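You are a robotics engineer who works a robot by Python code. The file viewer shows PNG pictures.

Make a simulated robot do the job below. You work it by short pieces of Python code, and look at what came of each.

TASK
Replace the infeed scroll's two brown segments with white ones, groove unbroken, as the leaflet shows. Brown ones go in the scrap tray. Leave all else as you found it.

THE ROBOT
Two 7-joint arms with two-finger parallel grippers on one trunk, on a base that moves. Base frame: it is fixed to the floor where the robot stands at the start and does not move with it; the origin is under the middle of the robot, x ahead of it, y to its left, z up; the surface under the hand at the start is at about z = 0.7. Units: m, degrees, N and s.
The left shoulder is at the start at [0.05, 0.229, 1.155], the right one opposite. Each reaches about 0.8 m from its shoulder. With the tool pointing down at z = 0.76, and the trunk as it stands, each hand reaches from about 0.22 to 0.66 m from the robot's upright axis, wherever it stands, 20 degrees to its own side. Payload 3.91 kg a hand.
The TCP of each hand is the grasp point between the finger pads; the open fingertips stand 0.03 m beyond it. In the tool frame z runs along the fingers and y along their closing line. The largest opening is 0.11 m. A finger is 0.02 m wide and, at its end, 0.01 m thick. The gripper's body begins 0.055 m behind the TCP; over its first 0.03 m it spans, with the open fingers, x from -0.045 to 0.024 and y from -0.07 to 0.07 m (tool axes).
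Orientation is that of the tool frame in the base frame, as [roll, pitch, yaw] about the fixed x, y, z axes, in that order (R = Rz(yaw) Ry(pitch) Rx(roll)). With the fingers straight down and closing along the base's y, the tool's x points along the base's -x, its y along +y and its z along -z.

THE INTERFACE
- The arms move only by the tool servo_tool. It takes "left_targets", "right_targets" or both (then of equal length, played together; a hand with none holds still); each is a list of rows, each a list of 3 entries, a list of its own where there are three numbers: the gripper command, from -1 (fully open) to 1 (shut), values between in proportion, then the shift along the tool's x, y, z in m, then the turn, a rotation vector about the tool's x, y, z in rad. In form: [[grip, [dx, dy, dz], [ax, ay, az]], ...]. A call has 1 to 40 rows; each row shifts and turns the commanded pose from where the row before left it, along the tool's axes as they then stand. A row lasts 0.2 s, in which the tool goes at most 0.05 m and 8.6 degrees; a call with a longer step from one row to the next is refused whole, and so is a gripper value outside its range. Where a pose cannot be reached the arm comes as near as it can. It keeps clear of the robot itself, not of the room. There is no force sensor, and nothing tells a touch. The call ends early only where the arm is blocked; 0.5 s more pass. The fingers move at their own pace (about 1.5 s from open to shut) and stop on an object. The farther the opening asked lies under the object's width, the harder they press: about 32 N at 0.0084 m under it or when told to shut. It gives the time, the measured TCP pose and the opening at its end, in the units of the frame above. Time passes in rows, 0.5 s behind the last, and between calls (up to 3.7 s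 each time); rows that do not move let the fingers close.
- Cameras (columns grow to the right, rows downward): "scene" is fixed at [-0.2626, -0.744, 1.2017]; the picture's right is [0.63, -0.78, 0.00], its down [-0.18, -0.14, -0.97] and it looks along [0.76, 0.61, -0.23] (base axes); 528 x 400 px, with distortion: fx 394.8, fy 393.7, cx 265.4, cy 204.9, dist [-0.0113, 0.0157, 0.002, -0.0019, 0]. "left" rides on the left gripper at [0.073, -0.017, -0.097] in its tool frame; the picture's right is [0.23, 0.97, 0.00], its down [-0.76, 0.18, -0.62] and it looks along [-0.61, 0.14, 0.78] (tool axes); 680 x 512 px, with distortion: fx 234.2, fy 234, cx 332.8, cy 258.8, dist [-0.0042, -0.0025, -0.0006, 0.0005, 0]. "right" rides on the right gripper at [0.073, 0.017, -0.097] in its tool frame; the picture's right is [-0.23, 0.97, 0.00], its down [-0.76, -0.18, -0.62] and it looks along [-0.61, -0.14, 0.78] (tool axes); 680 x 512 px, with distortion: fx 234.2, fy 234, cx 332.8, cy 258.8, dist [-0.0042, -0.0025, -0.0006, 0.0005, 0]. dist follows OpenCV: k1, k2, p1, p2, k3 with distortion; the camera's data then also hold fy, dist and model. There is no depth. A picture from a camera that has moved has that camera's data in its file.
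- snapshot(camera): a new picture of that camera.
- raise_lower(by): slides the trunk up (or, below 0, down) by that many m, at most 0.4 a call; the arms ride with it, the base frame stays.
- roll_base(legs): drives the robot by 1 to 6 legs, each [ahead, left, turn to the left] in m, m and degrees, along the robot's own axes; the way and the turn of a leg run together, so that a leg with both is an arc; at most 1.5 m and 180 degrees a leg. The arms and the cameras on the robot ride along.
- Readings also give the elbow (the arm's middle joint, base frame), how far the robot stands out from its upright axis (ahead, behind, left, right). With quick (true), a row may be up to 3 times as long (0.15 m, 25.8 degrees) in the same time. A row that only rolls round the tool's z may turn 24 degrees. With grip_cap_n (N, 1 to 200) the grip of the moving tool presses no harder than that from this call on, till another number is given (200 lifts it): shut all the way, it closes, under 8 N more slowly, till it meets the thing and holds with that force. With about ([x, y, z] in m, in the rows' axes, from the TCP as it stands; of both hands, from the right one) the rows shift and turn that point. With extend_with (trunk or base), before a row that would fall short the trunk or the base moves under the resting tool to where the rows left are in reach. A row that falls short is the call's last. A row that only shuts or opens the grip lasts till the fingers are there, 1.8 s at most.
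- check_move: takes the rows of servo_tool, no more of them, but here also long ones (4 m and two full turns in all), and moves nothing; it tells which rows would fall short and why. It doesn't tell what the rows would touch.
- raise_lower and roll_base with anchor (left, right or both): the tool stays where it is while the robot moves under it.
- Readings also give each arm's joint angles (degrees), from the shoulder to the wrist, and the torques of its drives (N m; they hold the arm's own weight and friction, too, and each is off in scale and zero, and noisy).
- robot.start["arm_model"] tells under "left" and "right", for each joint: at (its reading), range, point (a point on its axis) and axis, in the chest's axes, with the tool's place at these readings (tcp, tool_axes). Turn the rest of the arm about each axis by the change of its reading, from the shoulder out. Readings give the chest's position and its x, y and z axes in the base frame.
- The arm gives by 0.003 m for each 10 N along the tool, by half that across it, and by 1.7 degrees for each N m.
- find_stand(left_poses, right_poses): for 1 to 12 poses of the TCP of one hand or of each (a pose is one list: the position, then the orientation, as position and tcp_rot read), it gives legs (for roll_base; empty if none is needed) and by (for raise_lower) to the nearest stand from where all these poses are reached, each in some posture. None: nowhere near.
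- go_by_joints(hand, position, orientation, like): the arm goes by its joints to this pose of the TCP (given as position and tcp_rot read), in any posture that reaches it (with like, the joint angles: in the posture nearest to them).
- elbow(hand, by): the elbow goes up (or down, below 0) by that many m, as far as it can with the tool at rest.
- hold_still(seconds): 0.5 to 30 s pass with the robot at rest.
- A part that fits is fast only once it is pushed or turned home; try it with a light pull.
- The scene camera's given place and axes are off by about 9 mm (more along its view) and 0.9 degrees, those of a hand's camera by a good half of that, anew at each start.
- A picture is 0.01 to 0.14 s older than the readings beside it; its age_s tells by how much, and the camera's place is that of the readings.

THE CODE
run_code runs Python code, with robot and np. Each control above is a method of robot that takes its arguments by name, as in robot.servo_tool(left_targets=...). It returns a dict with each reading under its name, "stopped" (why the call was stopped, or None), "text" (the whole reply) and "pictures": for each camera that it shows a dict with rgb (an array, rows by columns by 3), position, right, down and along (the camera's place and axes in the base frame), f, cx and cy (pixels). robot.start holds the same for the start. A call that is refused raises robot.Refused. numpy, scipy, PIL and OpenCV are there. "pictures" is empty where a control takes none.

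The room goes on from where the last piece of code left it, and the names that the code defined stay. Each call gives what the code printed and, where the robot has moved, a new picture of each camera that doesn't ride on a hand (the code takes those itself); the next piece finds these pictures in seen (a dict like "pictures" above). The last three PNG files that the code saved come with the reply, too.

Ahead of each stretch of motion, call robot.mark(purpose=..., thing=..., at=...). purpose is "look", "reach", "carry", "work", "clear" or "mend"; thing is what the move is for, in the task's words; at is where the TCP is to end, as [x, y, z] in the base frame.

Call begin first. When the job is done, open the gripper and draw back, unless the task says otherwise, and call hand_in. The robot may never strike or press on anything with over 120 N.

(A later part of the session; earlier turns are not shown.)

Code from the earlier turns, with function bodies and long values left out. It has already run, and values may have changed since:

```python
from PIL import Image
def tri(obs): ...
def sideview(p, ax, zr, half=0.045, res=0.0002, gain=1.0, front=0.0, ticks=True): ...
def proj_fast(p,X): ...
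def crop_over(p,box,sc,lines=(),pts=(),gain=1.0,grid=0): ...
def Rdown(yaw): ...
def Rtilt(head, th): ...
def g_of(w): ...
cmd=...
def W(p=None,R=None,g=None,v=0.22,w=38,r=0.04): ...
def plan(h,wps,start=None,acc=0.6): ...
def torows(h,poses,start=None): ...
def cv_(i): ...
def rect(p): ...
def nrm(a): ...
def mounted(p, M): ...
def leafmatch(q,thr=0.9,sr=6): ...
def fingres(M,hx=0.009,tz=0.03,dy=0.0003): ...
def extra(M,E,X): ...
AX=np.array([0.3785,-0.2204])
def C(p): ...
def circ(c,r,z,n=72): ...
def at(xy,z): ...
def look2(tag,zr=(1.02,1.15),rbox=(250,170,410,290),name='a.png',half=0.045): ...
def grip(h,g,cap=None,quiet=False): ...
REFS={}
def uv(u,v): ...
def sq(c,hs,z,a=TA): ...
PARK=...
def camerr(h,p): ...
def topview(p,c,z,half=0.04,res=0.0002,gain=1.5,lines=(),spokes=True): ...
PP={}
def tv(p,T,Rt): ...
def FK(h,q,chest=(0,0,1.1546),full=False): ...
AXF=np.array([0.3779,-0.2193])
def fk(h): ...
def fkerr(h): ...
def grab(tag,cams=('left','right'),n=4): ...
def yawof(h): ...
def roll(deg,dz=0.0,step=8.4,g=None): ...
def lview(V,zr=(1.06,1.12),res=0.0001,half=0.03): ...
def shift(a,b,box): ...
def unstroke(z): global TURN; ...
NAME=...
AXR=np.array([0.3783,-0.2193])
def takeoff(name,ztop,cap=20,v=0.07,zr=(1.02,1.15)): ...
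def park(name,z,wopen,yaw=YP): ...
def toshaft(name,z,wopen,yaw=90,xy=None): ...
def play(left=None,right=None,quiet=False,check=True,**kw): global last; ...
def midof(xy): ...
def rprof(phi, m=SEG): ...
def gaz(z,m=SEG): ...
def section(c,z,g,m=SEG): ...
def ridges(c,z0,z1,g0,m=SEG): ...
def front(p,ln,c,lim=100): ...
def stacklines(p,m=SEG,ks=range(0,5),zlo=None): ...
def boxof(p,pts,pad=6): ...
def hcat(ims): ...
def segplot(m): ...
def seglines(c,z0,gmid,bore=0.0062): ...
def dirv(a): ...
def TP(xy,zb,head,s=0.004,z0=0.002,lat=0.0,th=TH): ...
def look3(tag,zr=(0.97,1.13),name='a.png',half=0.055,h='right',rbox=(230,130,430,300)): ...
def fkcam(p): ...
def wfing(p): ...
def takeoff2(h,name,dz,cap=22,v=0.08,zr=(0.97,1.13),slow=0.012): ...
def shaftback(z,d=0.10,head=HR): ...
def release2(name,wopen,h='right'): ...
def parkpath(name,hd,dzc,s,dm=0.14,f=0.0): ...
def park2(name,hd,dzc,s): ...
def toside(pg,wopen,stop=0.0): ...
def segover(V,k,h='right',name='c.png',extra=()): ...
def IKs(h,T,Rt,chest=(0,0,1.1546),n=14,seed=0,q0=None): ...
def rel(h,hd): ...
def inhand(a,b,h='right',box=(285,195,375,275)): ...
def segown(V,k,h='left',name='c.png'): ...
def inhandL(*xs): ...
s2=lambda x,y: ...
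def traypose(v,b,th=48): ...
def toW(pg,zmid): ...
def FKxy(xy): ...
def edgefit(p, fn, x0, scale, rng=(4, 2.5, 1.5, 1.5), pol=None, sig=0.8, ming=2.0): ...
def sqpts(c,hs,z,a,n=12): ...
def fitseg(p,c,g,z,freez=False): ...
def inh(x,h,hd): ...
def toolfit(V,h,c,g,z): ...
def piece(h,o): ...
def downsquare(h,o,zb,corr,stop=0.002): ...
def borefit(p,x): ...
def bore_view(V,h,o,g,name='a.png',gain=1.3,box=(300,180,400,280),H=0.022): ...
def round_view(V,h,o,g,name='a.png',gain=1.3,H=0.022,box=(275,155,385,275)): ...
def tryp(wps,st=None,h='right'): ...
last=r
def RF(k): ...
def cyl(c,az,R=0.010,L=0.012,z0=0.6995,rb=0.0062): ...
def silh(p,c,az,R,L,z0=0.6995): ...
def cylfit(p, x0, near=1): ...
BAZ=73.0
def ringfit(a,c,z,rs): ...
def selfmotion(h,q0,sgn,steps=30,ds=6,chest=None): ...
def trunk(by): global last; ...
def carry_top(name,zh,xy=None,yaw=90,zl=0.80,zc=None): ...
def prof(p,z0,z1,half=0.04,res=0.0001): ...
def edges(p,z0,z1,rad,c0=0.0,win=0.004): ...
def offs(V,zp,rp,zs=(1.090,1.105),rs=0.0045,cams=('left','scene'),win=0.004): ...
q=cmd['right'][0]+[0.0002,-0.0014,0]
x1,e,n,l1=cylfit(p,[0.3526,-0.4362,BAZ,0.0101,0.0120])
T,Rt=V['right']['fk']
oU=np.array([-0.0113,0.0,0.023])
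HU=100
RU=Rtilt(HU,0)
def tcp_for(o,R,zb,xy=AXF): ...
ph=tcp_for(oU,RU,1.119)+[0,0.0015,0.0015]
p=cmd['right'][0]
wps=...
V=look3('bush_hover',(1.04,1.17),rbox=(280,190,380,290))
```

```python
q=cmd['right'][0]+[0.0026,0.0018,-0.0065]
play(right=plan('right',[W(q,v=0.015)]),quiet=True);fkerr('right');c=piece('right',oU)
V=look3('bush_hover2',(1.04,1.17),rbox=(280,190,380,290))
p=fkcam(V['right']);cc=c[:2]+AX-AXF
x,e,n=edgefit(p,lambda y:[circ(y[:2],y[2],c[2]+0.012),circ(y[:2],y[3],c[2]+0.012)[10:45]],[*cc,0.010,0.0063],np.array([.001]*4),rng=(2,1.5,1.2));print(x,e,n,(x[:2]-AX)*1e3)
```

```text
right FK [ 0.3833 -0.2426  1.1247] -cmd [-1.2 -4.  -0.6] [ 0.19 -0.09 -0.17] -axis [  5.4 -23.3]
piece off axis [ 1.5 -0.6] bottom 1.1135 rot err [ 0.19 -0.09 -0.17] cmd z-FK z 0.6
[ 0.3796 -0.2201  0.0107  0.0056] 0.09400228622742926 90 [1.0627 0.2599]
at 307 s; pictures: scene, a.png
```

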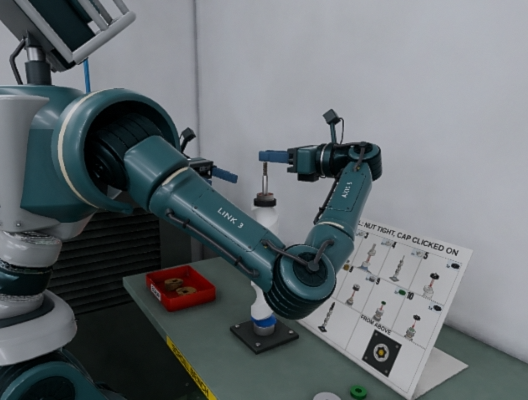

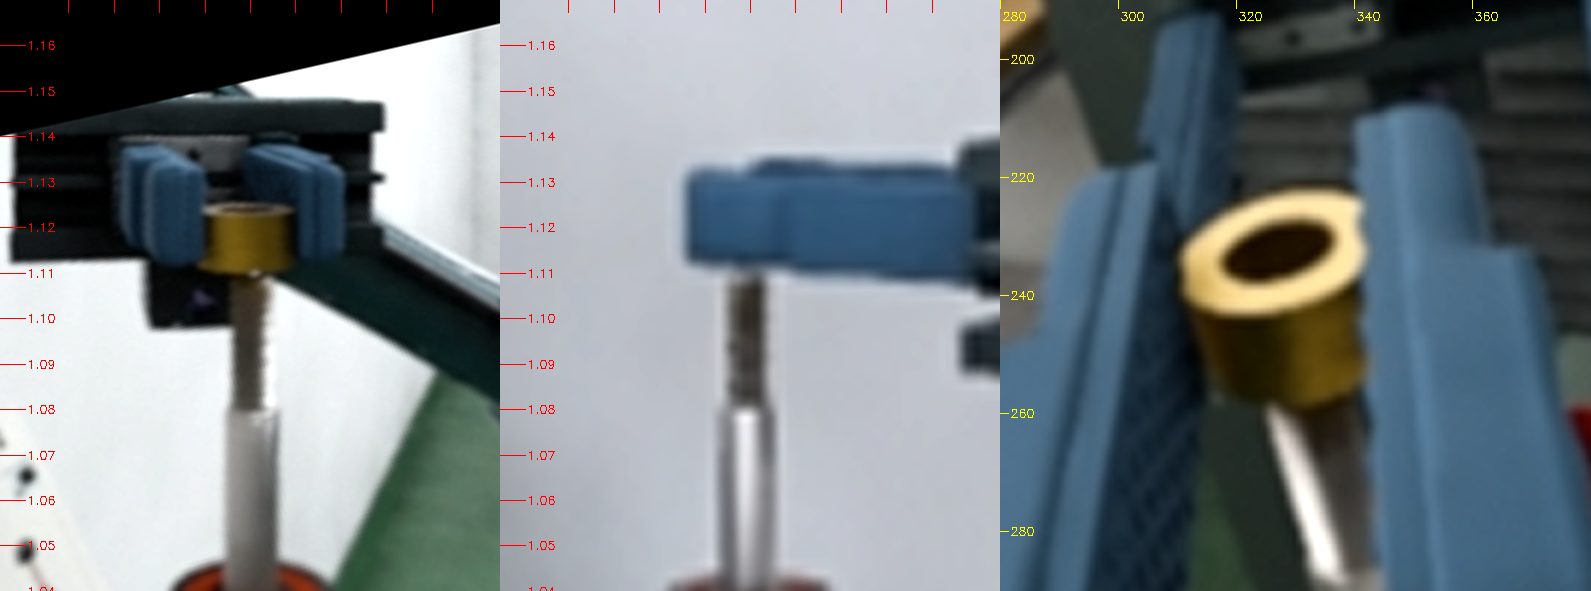

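```python
q=cmd['right'][0]+[-0.0009,0.0002,0]
play(right=plan('right',[W(q+[0,0,-0.002],v=0.012,r=0.001),W(q+[0,0,-0.016],v=0.018)]),quiet=True);fkerr('right');c=piece('right',oU);print(last['right_joint torques'])
V=look3('bush_stud',(1.04,1.17),rbox=(305,210,355,260))
```

```text
right FK [ 0.3834 -0.2423  1.1086] -cmd [-0.2 -3.8 -0.7] [ 0.26 -0.09 -0.15] -axis [  5.5 -23. ]
piece off axis [ 1.6 -0.3] bottom 1.0974 rot err [ 0.26 -0.09 -0.15] cmd z-FK z 0.7
[8.9, 6.58, 5.54, 3.26, 0.87, -0.47, 0.0]
at 308 s; pictures: scene, a.png
```

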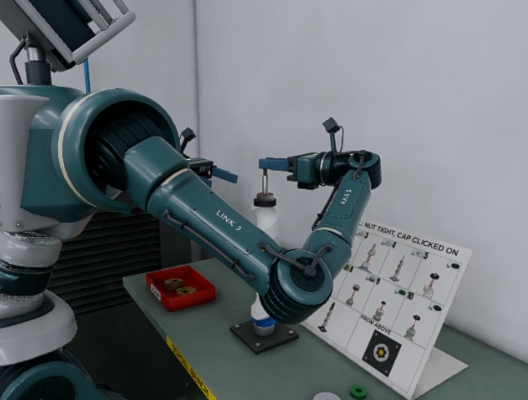

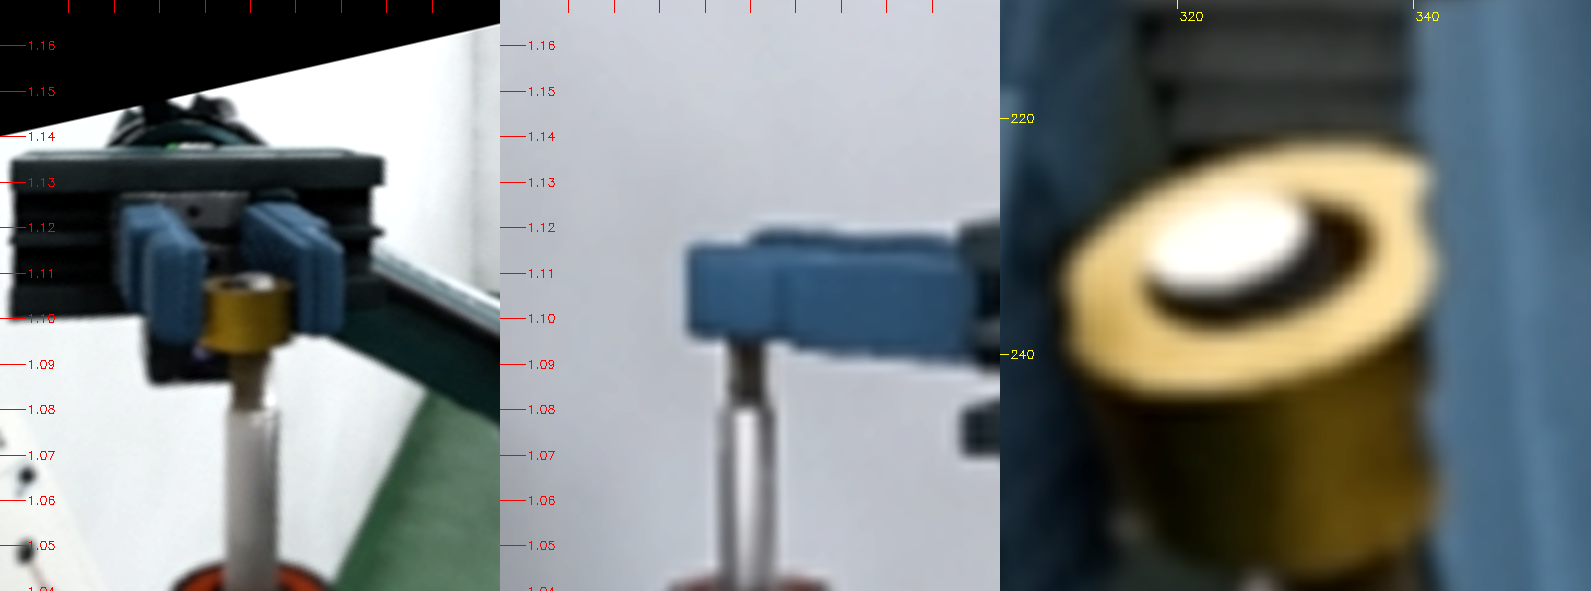

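```python
pl_=C(V['left']);u0=proj_fast(pl_,np.array([at(AX,1.103)]))[0];print(u0)
b=(int(u0[0])-25,int(u0[1])-25,int(u0[0])+25,int(u0[1])+25)
Image.fromarray(hcat([crop_over(pl_,b,16,gain=2.2,grid=10),crop_over(V['right'],(305,210,355,260),16,gain=0.9,grid=10)])).save('a.png')
```

```text
[354.8355  85.8701]
at 308 s; pictures: a.png
```

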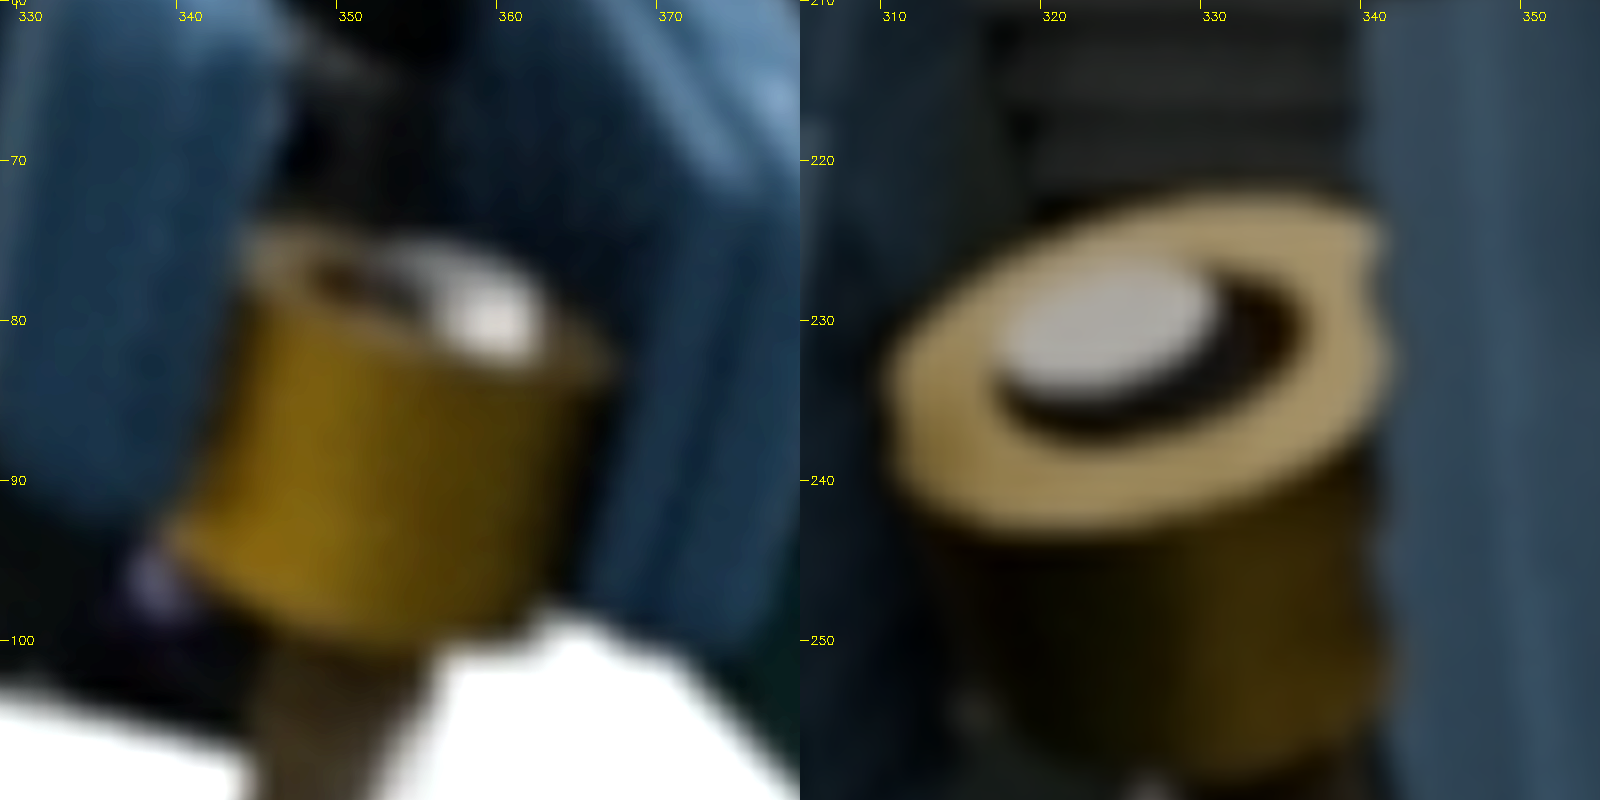

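```python
pr=fkcam(V['right'])
Xb,e1=tri([(pl_,355.5,78.8),(pr,326.8,232.2)]);Xs,e2=tri([(pl_,357.3,77.6),(pr,324.2,230.3)]);print(Xb,Xs,e1,e2,(Xs-Xb)*1e3)
d=(Xs-Xb);d[2]=0;d=np.clip(d,-0.0014,0.0014);d[1]=np.clip(d[1],-0.0006,0.0006)
q=cmd['right'][0]+d
play(right=plan('right',[W(q+[0,0,-0.003],v=0.012,r=0.001),W(q+[0,0,-0.0115],v=0.018)]),quiet=True);fkerr('right');c=piece('right',oU);print(last['right_joint torques'])
V=look3('bush_stud2',(1.04,1.17),rbox=(300,200,360,260))
```

```text
[ 0.3791 -0.218   1.1082] [ 0.3778 -0.2176  1.1094] [0.0002, 0.0002] [0.0003, 0.0003] [-1.2849  0.4031  1.2213]
right FK [ 0.3817 -0.2421  1.0964] -cmd [-0.6 -4.  -1.4] [ 0.29 -0.02 -0.12] -axis [  3.8 -22.8]
piece off axis [-0.2 -0. ] bottom 1.0852 rot err [ 0.29 -0.02 -0.12] cmd z-FK z 1.4
[9.17, 6.91, 5.48, 3.26, 0.88, -0.45, 0.01]
at 309 s; pictures: scene, a.png
```

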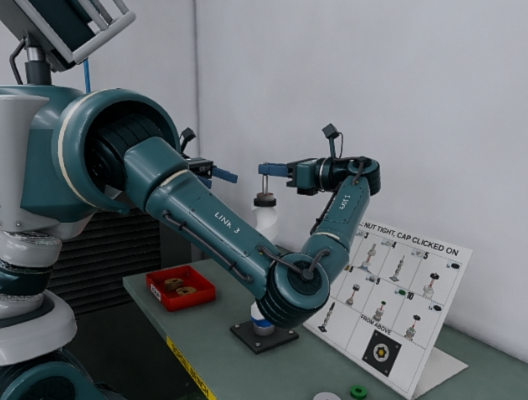

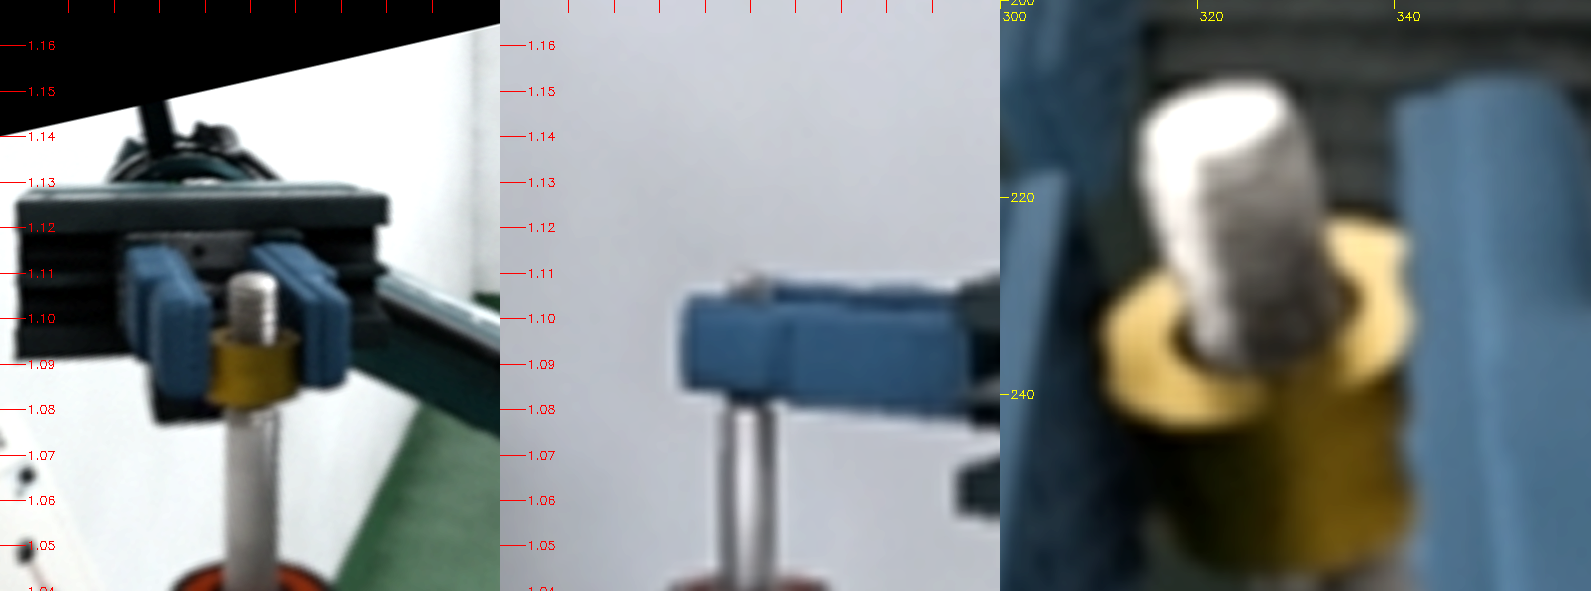

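```python
q=cmd['right'][0]
play(right=plan('right',[W(q+[0,0,-0.009],v=0.012)]),quiet=True);fkerr('right');c=piece('right',oU);print(last['right_joint torques'])
V=look3('bush_sh',(1.02,1.15),rbox=(290,190,370,270))
```

```text
right FK [ 0.3823 -0.2419  1.0873] -cmd [-0.  -3.9 -1.5] [ 0.29 -0.02 -0.01] -axis [  4.4 -22.6]
piece off axis [0.4 0.1] bottom 1.0761 rot err [ 0.29 -0.02 -0.01] cmd z-FK z 1.5
[8.66, 6.46, 5.15, 3.0, 0.52, -0.82, -0.01]
at 311 s; pictures: scene, a.png
```

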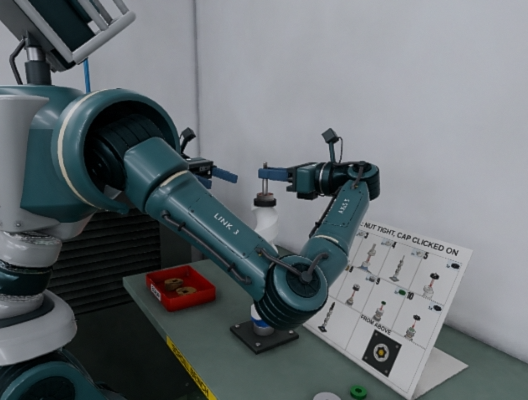

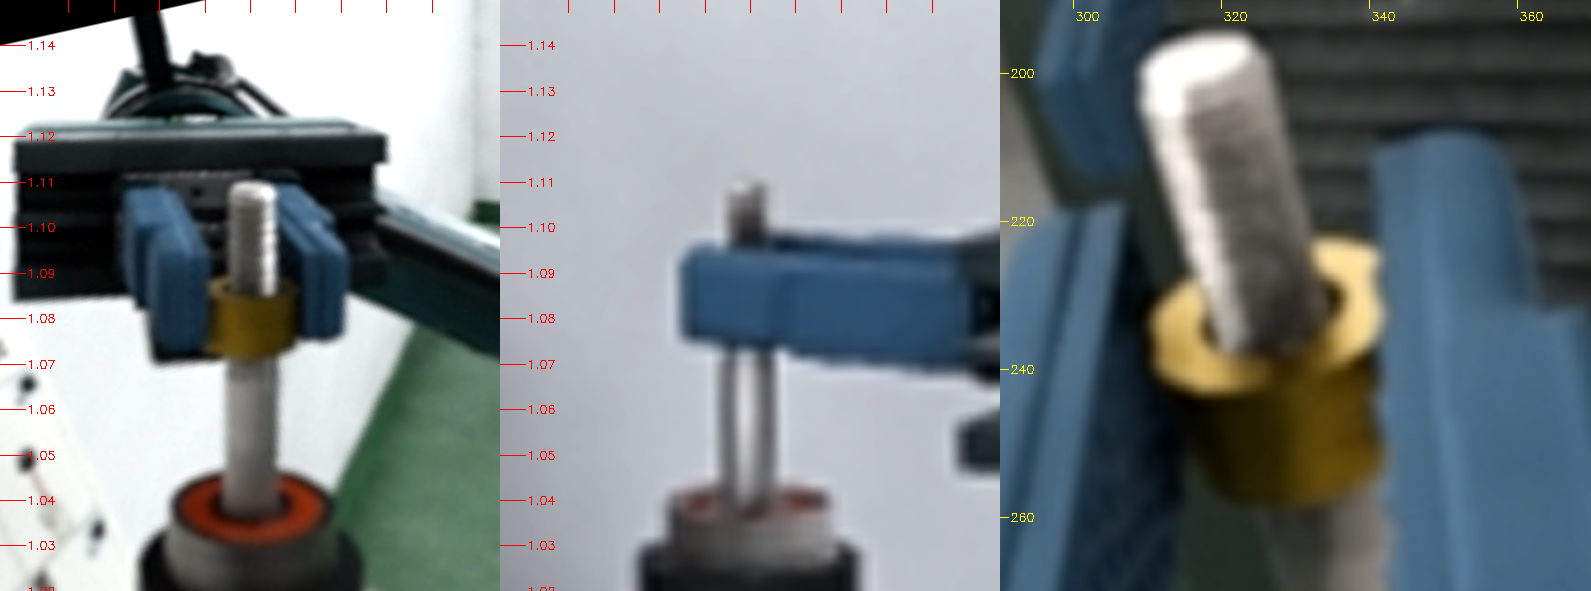

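```python
q=cmd['right'][0]+[0.0002,0.0003,0]
play(right=plan('right',[W(q+[0,0,-0.029],v=0.04),W(q+[0,0,-0.0365],v=0.018)]));fkerr('right');c=piece('right',oU)
V=look3('bush_seat',(1.0,1.13),rbox=(280,180,380,280))
```

```text
right pos [ 0.3819 -0.2427  1.0522] err mm [-0.6 -5.  -0.1] rot err [ 0.29 -0.06 -0.1 ] w 0.0189 
   q [16.8, 47.5, -2.8, 98.4, -39.3, 91.1, -69.9] tq [7.9, 7.03, 4.72, 3.56, 0.39, -0.23, -0.02] elb [0.1307, -0.4538, 0.9607]
t 312.0 chest [-0.0004, 0.0, 1.1553] stopped None
right FK [ 0.3819 -0.2421  1.0525] -cmd [-0.6 -4.3  0.2] [ 0.27 -0.11 -0.13] -axis [  4.  -22.8]
piece off axis [ 0.1 -0.1] bottom 1.0413 rot err [ 0.27 -0.11 -0.13] cmd z-FK z -0.2
at 312 s; pictures: scene, a.png
```

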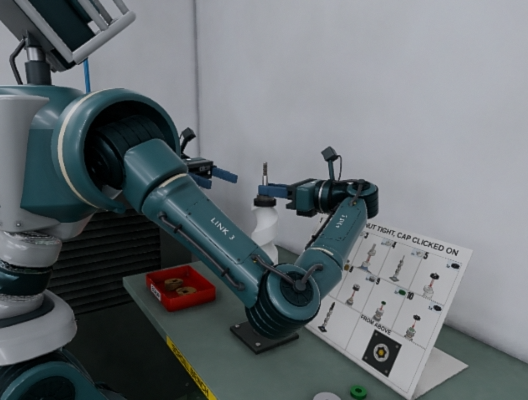

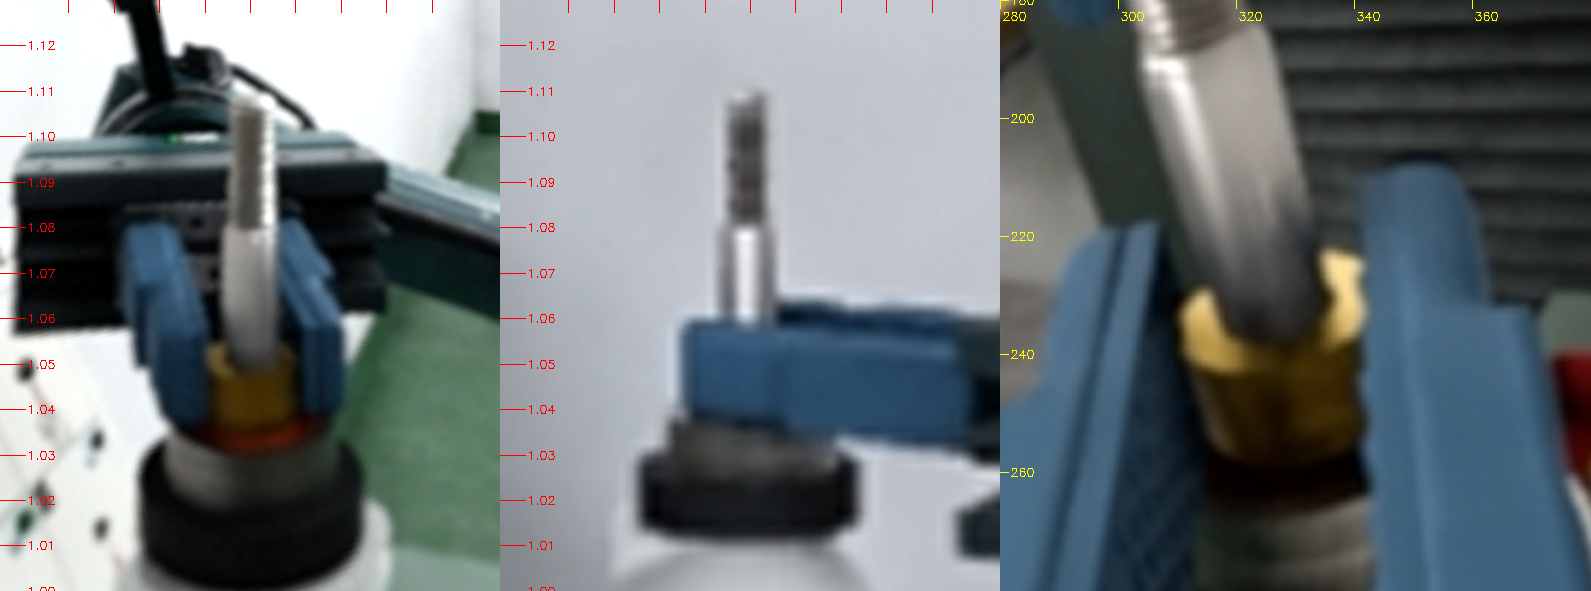

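```python
pP,RP=PP['pulley'];p=cmd['right'][0]
st=[p+[0,0,0.001],cmd['right'][1],g_of(0.036)]
wps=[W(p+[0,0,0.008]-dirv(HU)*0.008,v=0.06,r=0.006),W(p+[0,0,0.01]-dirv(HU)*0.09,r=0.04),W(pP+[0,0,0.10],RP,g_of(0.068),r=0.04,w=42),W(pP+[-0.001,0.002,0.030],v=0.12)]
pl=plan('right',wps,start=st)
t=robot.check_move(right_targets=torows('right',pl+[(pP+[0,0,0.01],RP,pl[-1][2]),(pP,RP,pl[-1][2])]))['text'];print(len(pl),t)
if t.strip()=='every row is in reach':
    robot.mark(purpose='clear',thing=NAME['bush'],at=list(wps[1]['p']))
    play(right=[(p,RU,g_of(0.036))],quiet=True)
    robot.mark(purpose='reach',thing=NAME['pulley'],at=list(pP))
    play(right=pl);fkerr('right')
    V=grab('pulley_pre',('right','left','scene'));p=fkcam(V['right'])
    print(ringfit(V['right'],PARK['pulley'],0.7215,[.025,.0063]))
    for k in('_rel','_park'): print(k,ringfit(RF('pulley'+k)['right'],PARK['pulley'],0.7215,[.025,.0063]))
    print('on',ringfit(RF('pulley_on')['right'],AX,1.073,[.025]))
    Image.fromarray(hcat([crop_over(p,(230,120,430,320),3.5,gain=1.1,grid=40),sideview(C(V['left']),AX,(1.0,1.13),gain=2.0),sideview(C(V['scene']),AX,(1.0,1.13),gain=1.3)])).save('a.png')
```

```text
18 every row is in reach
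right pos [ 0.2574 -0.4663  0.7601] err mm [-0.3 -1.3 -2.3] rot err [0.03 0.1  0.  ] w 0.0676 
   q [-39.0, 58.6, 19.0, 111.7, -121.7, 78.4, -64.4] tq [2.21, 7.3, 6.18, 3.63, 0.11, -0.02, 0.04] elb [-0.0325, -0.4987, 1.0229]
t 317.0 chest [-0.0003, -0.0002, 1.1552] stopped None
right FK [ 0.2565 -0.4666  0.761 ] -cmd [-1.1 -1.6 -1.4] [0.11 0.1  0.06] -axis [-121.4 -247.3]
(array([ 0.2581, -0.4659,  0.0249,  0.0059]), 0.09121214399858485, array([0.981 , 1.7829]))
_rel (array([ 0.2573, -0.4649,  0.0246,  0.0059]), 0.09639651803295204, array([0.6336, 1.4242]))
_park (array([ 0.258 , -0.4664,  0.0247,  0.0059]), 0.09435737506210176, array([0.2826, 1.4856]))
on (array([ 0.3777, -0.221 ,  0.0249]), 0.1954328184281293, array([-0.3477,  0.6619]))
at 317 s; pictures: scene, a.png
```

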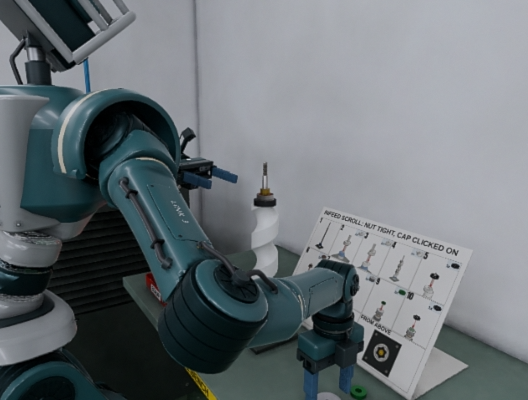

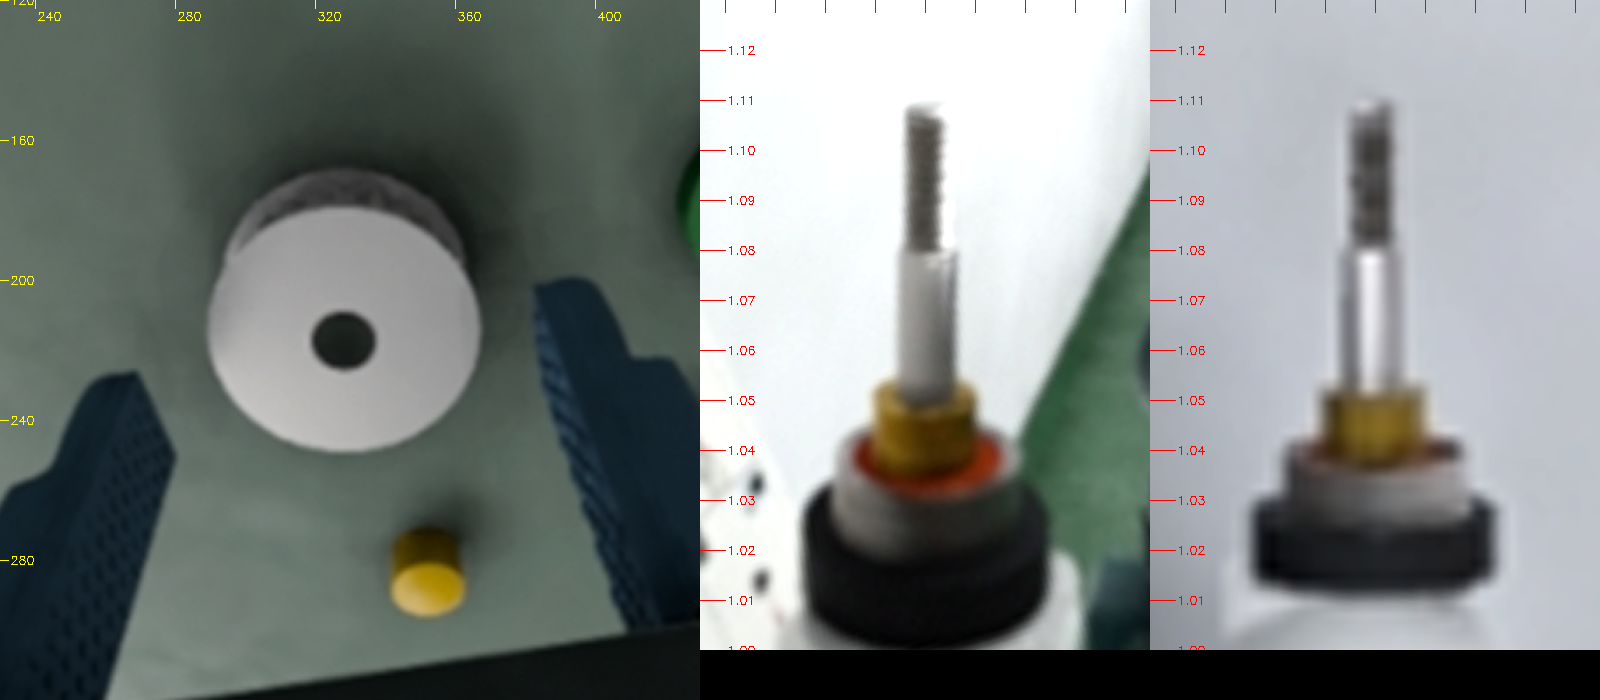

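```python
q=cmd['right'][0]+[0.0005,0.0003,0];q[2]=0.7327
play(right=plan('right',[W(q+[0,0,0.008],v=0.07,r=0.002),W(q,v=0.03)]),quiet=True);T,Rt=fkerr('right')
assert 0.7298<T[2]<0.7335
grip('right',1.0,cap=22);fkerr('right')
V=grab('pulley_grip',('right',));REFS['pulley_grip']=V
x,e,off=ringfit(V['right'],PARK['pulley'],0.7215,[.025,.0063]);print(x,e,off)
T,Rt=V['right']['fk'];oP=Rt.T@(at(x[:2]+AXF-AX,0.6995)-T)-[0.0011,-0.0002,0];print(oP)
assert 0.047<last['right_grip_width']<0.0505
robot.mark(purpose='carry',thing=NAME['pulley'],at=[*AXR,1.0845])
carry_top('pulley',1.153,xy=AXR+[-0.0015,0.0026]-(Rdown(90)@oP)[:2]);c=piece('right',oP)
V=look3('pulley_hover',(1.04,1.17),rbox=(260,160,400,290))
d=offs(V,(c[2]+0.019,c[2]+0.021),0.025,zs=(1.058,1.072),rs=0.006)
```

```text
right FK [ 0.2588 -0.4661  0.7313] -cmd [ 0.6 -1.4 -1.4] [0.12 0.12 0.05] -axis [-119.1 -246.8]
right pos [ 0.2581 -0.4659  0.7326] err mm [-0.1 -1.2 -0.1] rot err [0.06 0.19 0.1 ] w 0.048 
   q [-34.9, 57.8, 12.0, 107.4, -124.0, 74.8, -65.0] tq [2.75, 7.9, 5.96, 3.35, 0.05, -0.07, 0.03] elb [-0.0255, -0.4929, 1.0105]
t 319.4 chest [-0.0003, -0.0002, 1.1552] stopped None
right FK [ 0.258  -0.466   0.7309] -cmd [-0.2 -1.3 -1.8] [0.12 0.22 0.15] -axis [-119.9 -246.7]
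[ 0.2588 -0.4657  0.0248  0.0059] 0.09883590364993244 [0.2201 1.4756]
[0.0004 0.0001 0.0314]
right pos [ 0.3765 -0.2194  1.1505] err mm [-0.2 -2.3 -2.5] rot err [-0.   0.  -0.1] w 0.048 
   q [-34.8, 131.7, 58.0, 111.6, -54.1, 90.1, -36.8] tq [9.51, 3.7, 5.71, -3.13, -0.05, -0.16, 0.03] elb [0.1877, -0.449, 1.3294]
t 323.3 chest [-0.0003, -0.0002, 1.1557] stopped None
right FK [ 0.3767 -0.2196  1.1515] -cmd [ 0.1 -2.6 -1.5] [-0.1  -0.07 -0.13] -axis [-1.2 -0.3]
piece off axis [-1.  -0.1] bottom 1.1201 rot err [-0.1  -0.07 -0.13] cmd z-FK z 1.5
left shaft 0.35 w 11.7 piece 2.30 w 49.0 [-1.   -0.01]
scene shaft 1.25 w 8.7 piece 0.80 w 54.2 [ 0.64 -0.77]
piece-shaft mm [-1.94 -1.02]
at 323 s; pictures: scene, a.png
```

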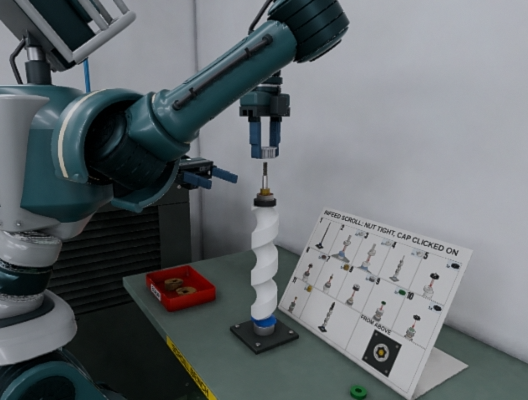

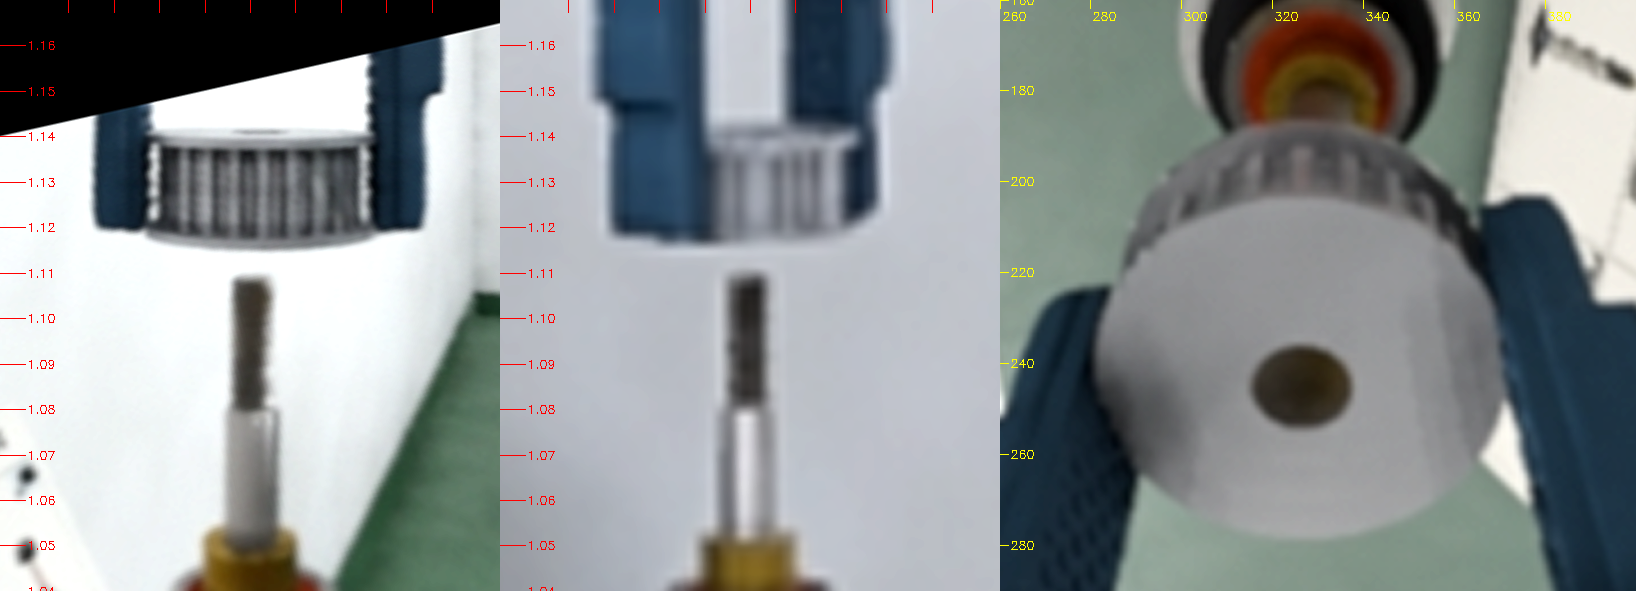

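```python
q=cmd['right'][0]+[0.0017,0.0008,0]
play(right=plan('right',[W(q+[0,0,-0.003],v=0.015,r=0.001),W(q+[0,0,-0.013],v=0.018,r=0.001),W(q+[0,0,-0.0325],v=0.04)]),quiet=True);fkerr('right');c=piece('right',oP);print(last['right_joint torques'])
V=look3('pulley_stud',(1.04,1.17),rbox=(300,220,355,275))
```

```text
right FK [ 0.3785 -0.2184  1.12  ] -cmd [ 0.1 -2.2 -0.5] [-0.16 -0.01 -0.11] -axis [0.6 0.9]
piece off axis [0.7 1.1] bottom 1.0886 rot err [-0.16 -0.01 -0.11] cmd z-FK z 0.5
[10.25, 3.15, 5.86, -3.07, -0.01, -0.14, 0.08]
at 325 s; pictures: scene, a.png
```

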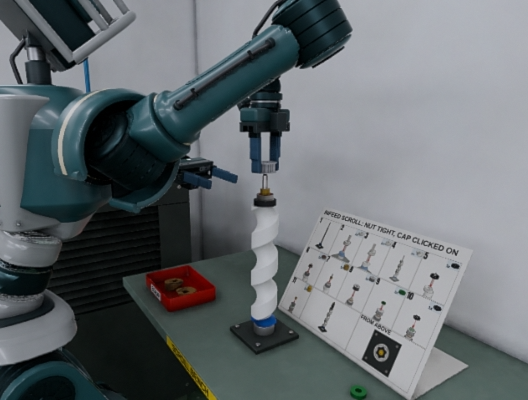

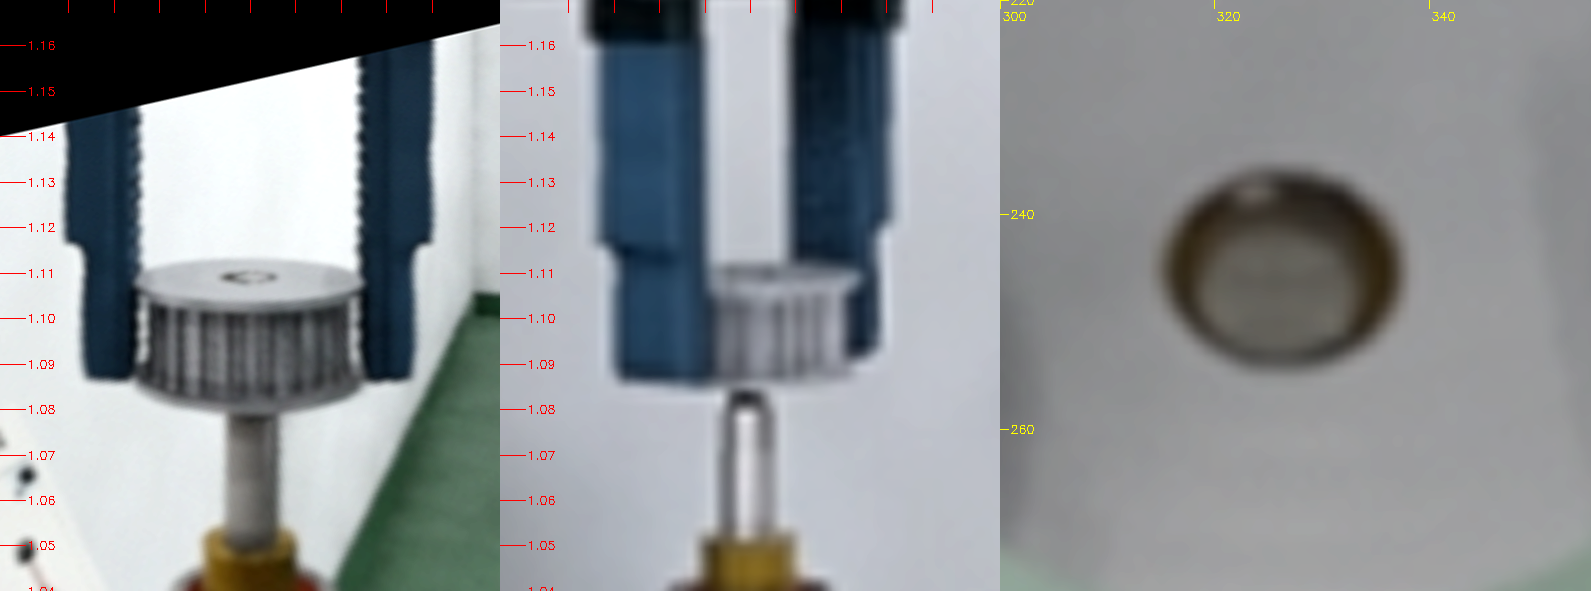

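```python
q=cmd['right'][0]+[-0.0003,-0.0008,0]
play(right=plan('right',[W(q+[0,0,-0.002],v=0.012,r=0.001),W(q+[0,0,-0.0125],v=0.012)]),quiet=True);fkerr('right');c=piece('right',oP);print(last['right_joint torques'])
V=look3('pulley_sh',(1.02,1.15),rbox=(295,225,360,290))
```

```text
right FK [ 0.3778 -0.2198  1.1073] -cmd [-0.3 -2.7 -0.7] [-0.2   0.1  -0.02] -axis [-0.1 -0.5]
piece off axis [-0.1 -0.2] bottom 1.0759 rot err [-0.2   0.1  -0.02] cmd z-FK z 0.7
[10.49, 3.34, 6.22, -3.05, 0.03, -0.16, 0.07]
at 327 s; pictures: scene, a.png
```

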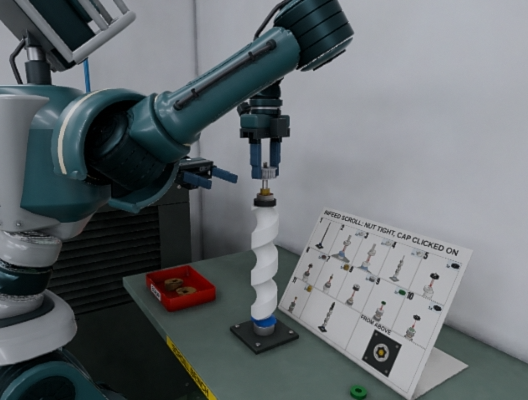

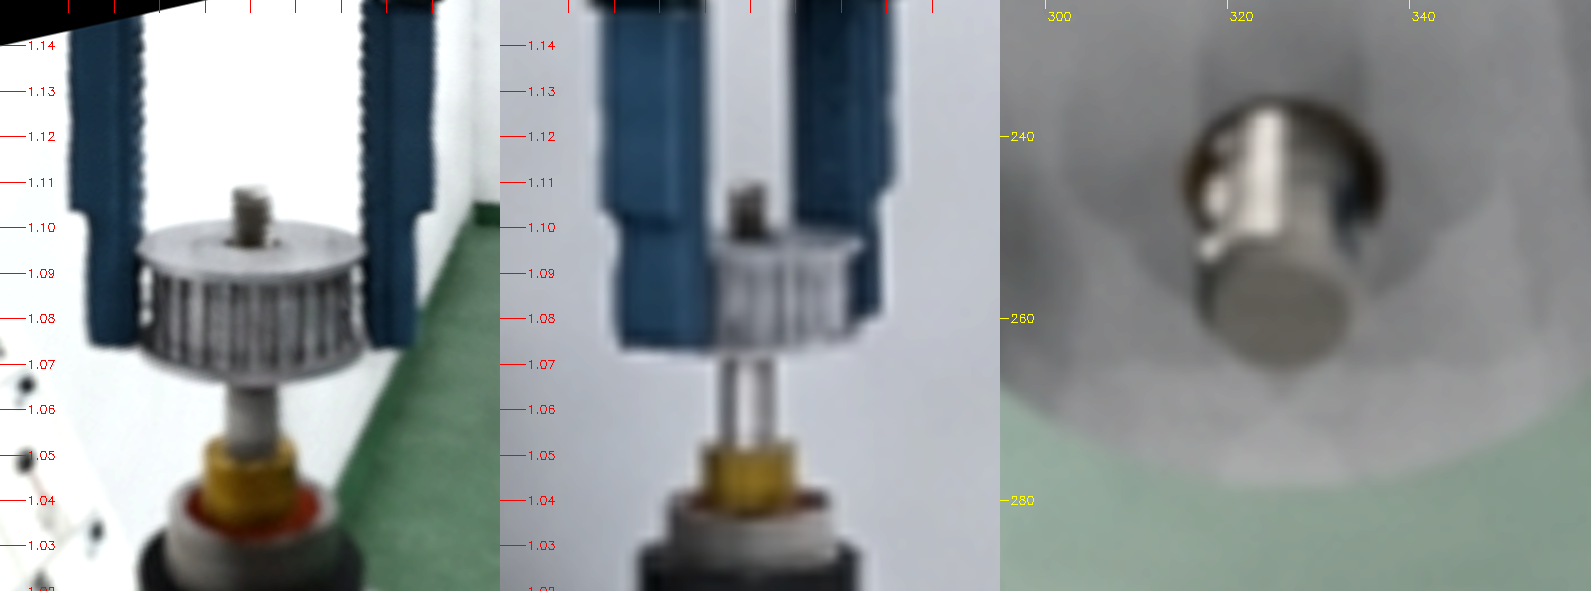

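```python
q=cmd['right'][0]
play(right=plan('right',[W(at(q,1.090),v=0.04),W(at(q,1.0822),v=0.018)]));fkerr('right');c=piece('right',oP)
V=grab('pulley_seat',('left','right','scene'))
def cmpside(V,ref,zr=(1.0,1.13)):
    Image.fromarray(hcat([sideview(C(V['left']),AX,zr,gain=2.0),sideview(C(ref['left']),AX,zr,gain=2.0),sideview(C(V['scene']),AX,zr,gain=1.3),sideview(C(ref['scene']),AX,zr,gain=1.3)])).save('a.png')
cmpside(V,RF('pulley_on'))
```

```text
right pos [ 0.3775 -0.22    1.0835] err mm [-0.6 -2.9  1.3] rot err [-0.1  0.  -0.1] w 0.048 
   q [-40.8, 129.9, 54.4, 117.8, -61.5, 81.7, -33.9] tq [9.25, 3.41, 5.18, -1.78, 0.0, -0.27, 0.04] elb [0.1968, -0.4603, 1.3087]
t 328.0 chest [-0.0005, 0.0002, 1.1558] stopped None
right FK [ 0.3782 -0.2194  1.0841] -cmd [ 0.1 -2.3  1.9] [-0.05  0.01 -0.21] -axis [ 0.3 -0.1]
piece off axis [0.4 0.3] bottom 1.0526 rot err [-0.05  0.01 -0.21] cmd z-FK z -1.9
at 328 s; pictures: scene, a.png
```

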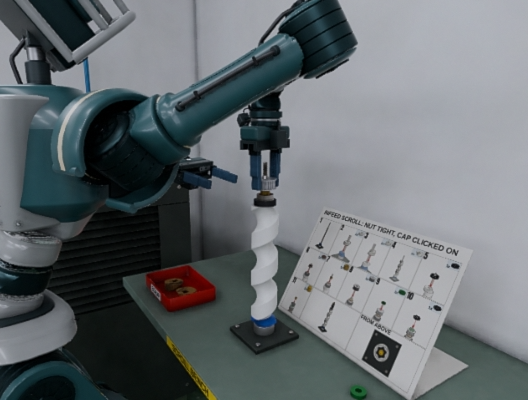

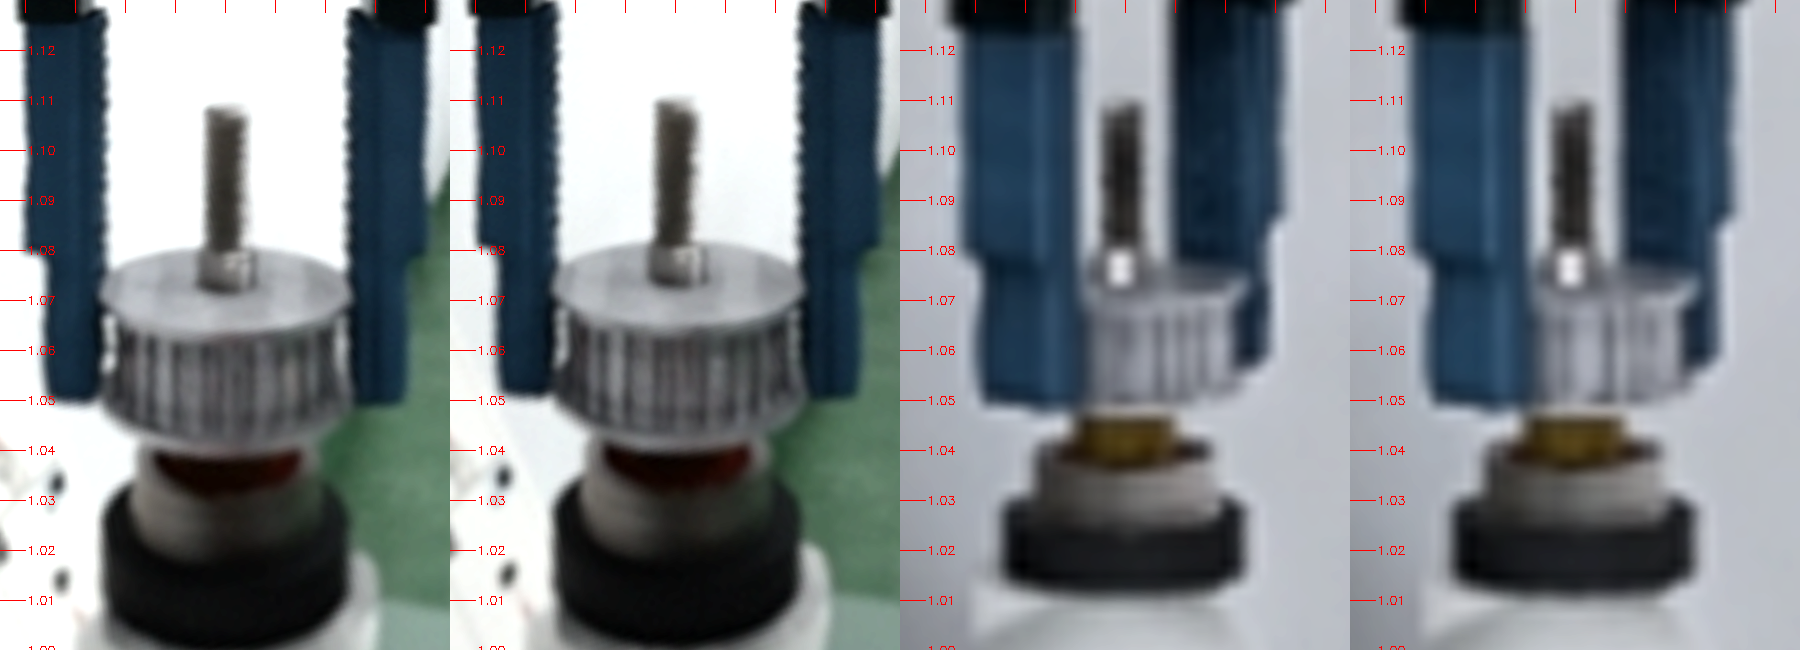

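```python
def fetch(name,wrel,wopen,pq,Rq,prev,mids,dz=0.018,lift=0.03,zup=0.075):
    p=cmd['right'][0];st=[p,cmd['right'][1],g_of(wrel)]
    wps=[W(p+[0,0,lift],v=0.12,r=0.02),W(p+[-0.003,-0.06,lift+0.008],r=0.03)]+mids+[W(pq+[0,0,zup],Rq,g_of(wopen),w=42,r=0.04),W(pq+[0,0,dz],v=0.12)]
    pl=plan('right',wps,start=st);ex=pl+[(pq+[0,0,dz/2],Rq,pl[-1][2]),(pq+[0,0,-0.001],Rq,pl[-1][2])]
    t=robot.check_move(right_targets=torows('right',ex))['text'];print(len(pl),t)
    if t.strip()!='every row is in reach': return None
    robot.mark(purpose='clear',thing=NAME[prev],at=list(wps[1]['p']))
    grip('right',g_of(wrel),quiet=True)
    robot.mark(purpose='reach',thing=NAME[name],at=list(pq))
    play(right=pl);fkerr('right')
    return grab(name+'_pre',('right','left','scene'))
pG,RG=PP['green']
V=fetch('green',0.068,0.046,pG+[-0.002,0.002,0],RG,'pulley',[W([0.345,-0.40,1.08],r=0.08),W([0.32,-0.50,0.90],r=0.06)])
if V:
    p=fkcam(V['right'])
    print(ringfit(V['right'],PARK['green'],0.7075,[.014,.006]))
    for k in('_rel','_park'): print(k,ringfit(RF('green'+k)['right'],PARK['green'],0.7075,[.014,.006]))
    print('on',ringfit(RF('green_on')['right'],AX,1.0815,[.014]))
    Image.fromarray(hcat([crop_over(p,(260,150,400,290),5,gain=1.3,grid=40),sideview(C(V['left']),AX,(1.0,1.13),gain=2.0),sideview(C(V['scene']),AX,(1.0,1.13),gain=1.3)])).save('a.png')
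```

```text
16 right hand would fall short: row 18 (row 18: joint 1 at its end (1 is at the shoulder); short by 0.011 m and 0.0 degrees; another posture of the arm reaches the last pose; with extend_with the robot looks for a place from which the rows are in reach)
at 328 s; pictures: scene
```

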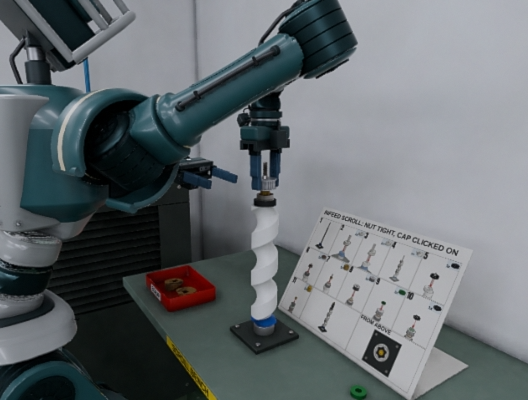

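```python
def fetch_try(pq,Rq,mids,lift=0.03,zup=0.075,extra=0.03):
    p=cmd['right'][0];st=[p,cmd['right'][1],0.0]
    wps=[W(p+[0,0,lift],v=0.12,r=0.02),W(p+[-0.003,-0.06,lift+0.008],r=0.03)]+mids+[W(pq+[0,0,zup],Rq,w=42,r=0.04),W(pq+[0,0,0.018],v=0.12)]
    pl=plan('right',wps,start=st);ex=pl+[(pq+[0,0,0.009],Rq,0),(pq,Rq,0),(pq-[0,0,extra],Rq,0)]
    return len(pl),robot.check_move(right_targets=torows('right',ex))['text'][:110]
opts={'1':[W([0.35,-0.38,1.13],r=0.08)],'2':[W([0.33,-0.45,1.10],r=0.08)],'3':[W([0.33,-0.42,1.10],r=0.08),W([0.30,-0.52,0.93],r=0.06)],'4':[W([0.31,-0.40,1.10],r=0.08),W([0.29,-0.50,0.93],r=0.06)],'5':[W([0.345,-0.40,1.10],r=0.08,v=0.17),W([0.32,-0.50,0.92],r=0.06,v=0.15)],'6':[W([0.32,-0.52,1.05],r=0.1)]}
for k,m in opts.items(): print(k,fetch_try(pG,RG,m))
```

```text
1 (16, 'every row is in reach')
2 (16, 'every row is in reach')
3 (17, 'every row is in reach')
4 (16, 'every row is in reach')
5 (19, 'every row is in reach')
6 (17, 'every row is in reach')
at 328 s; pictures: scene
```

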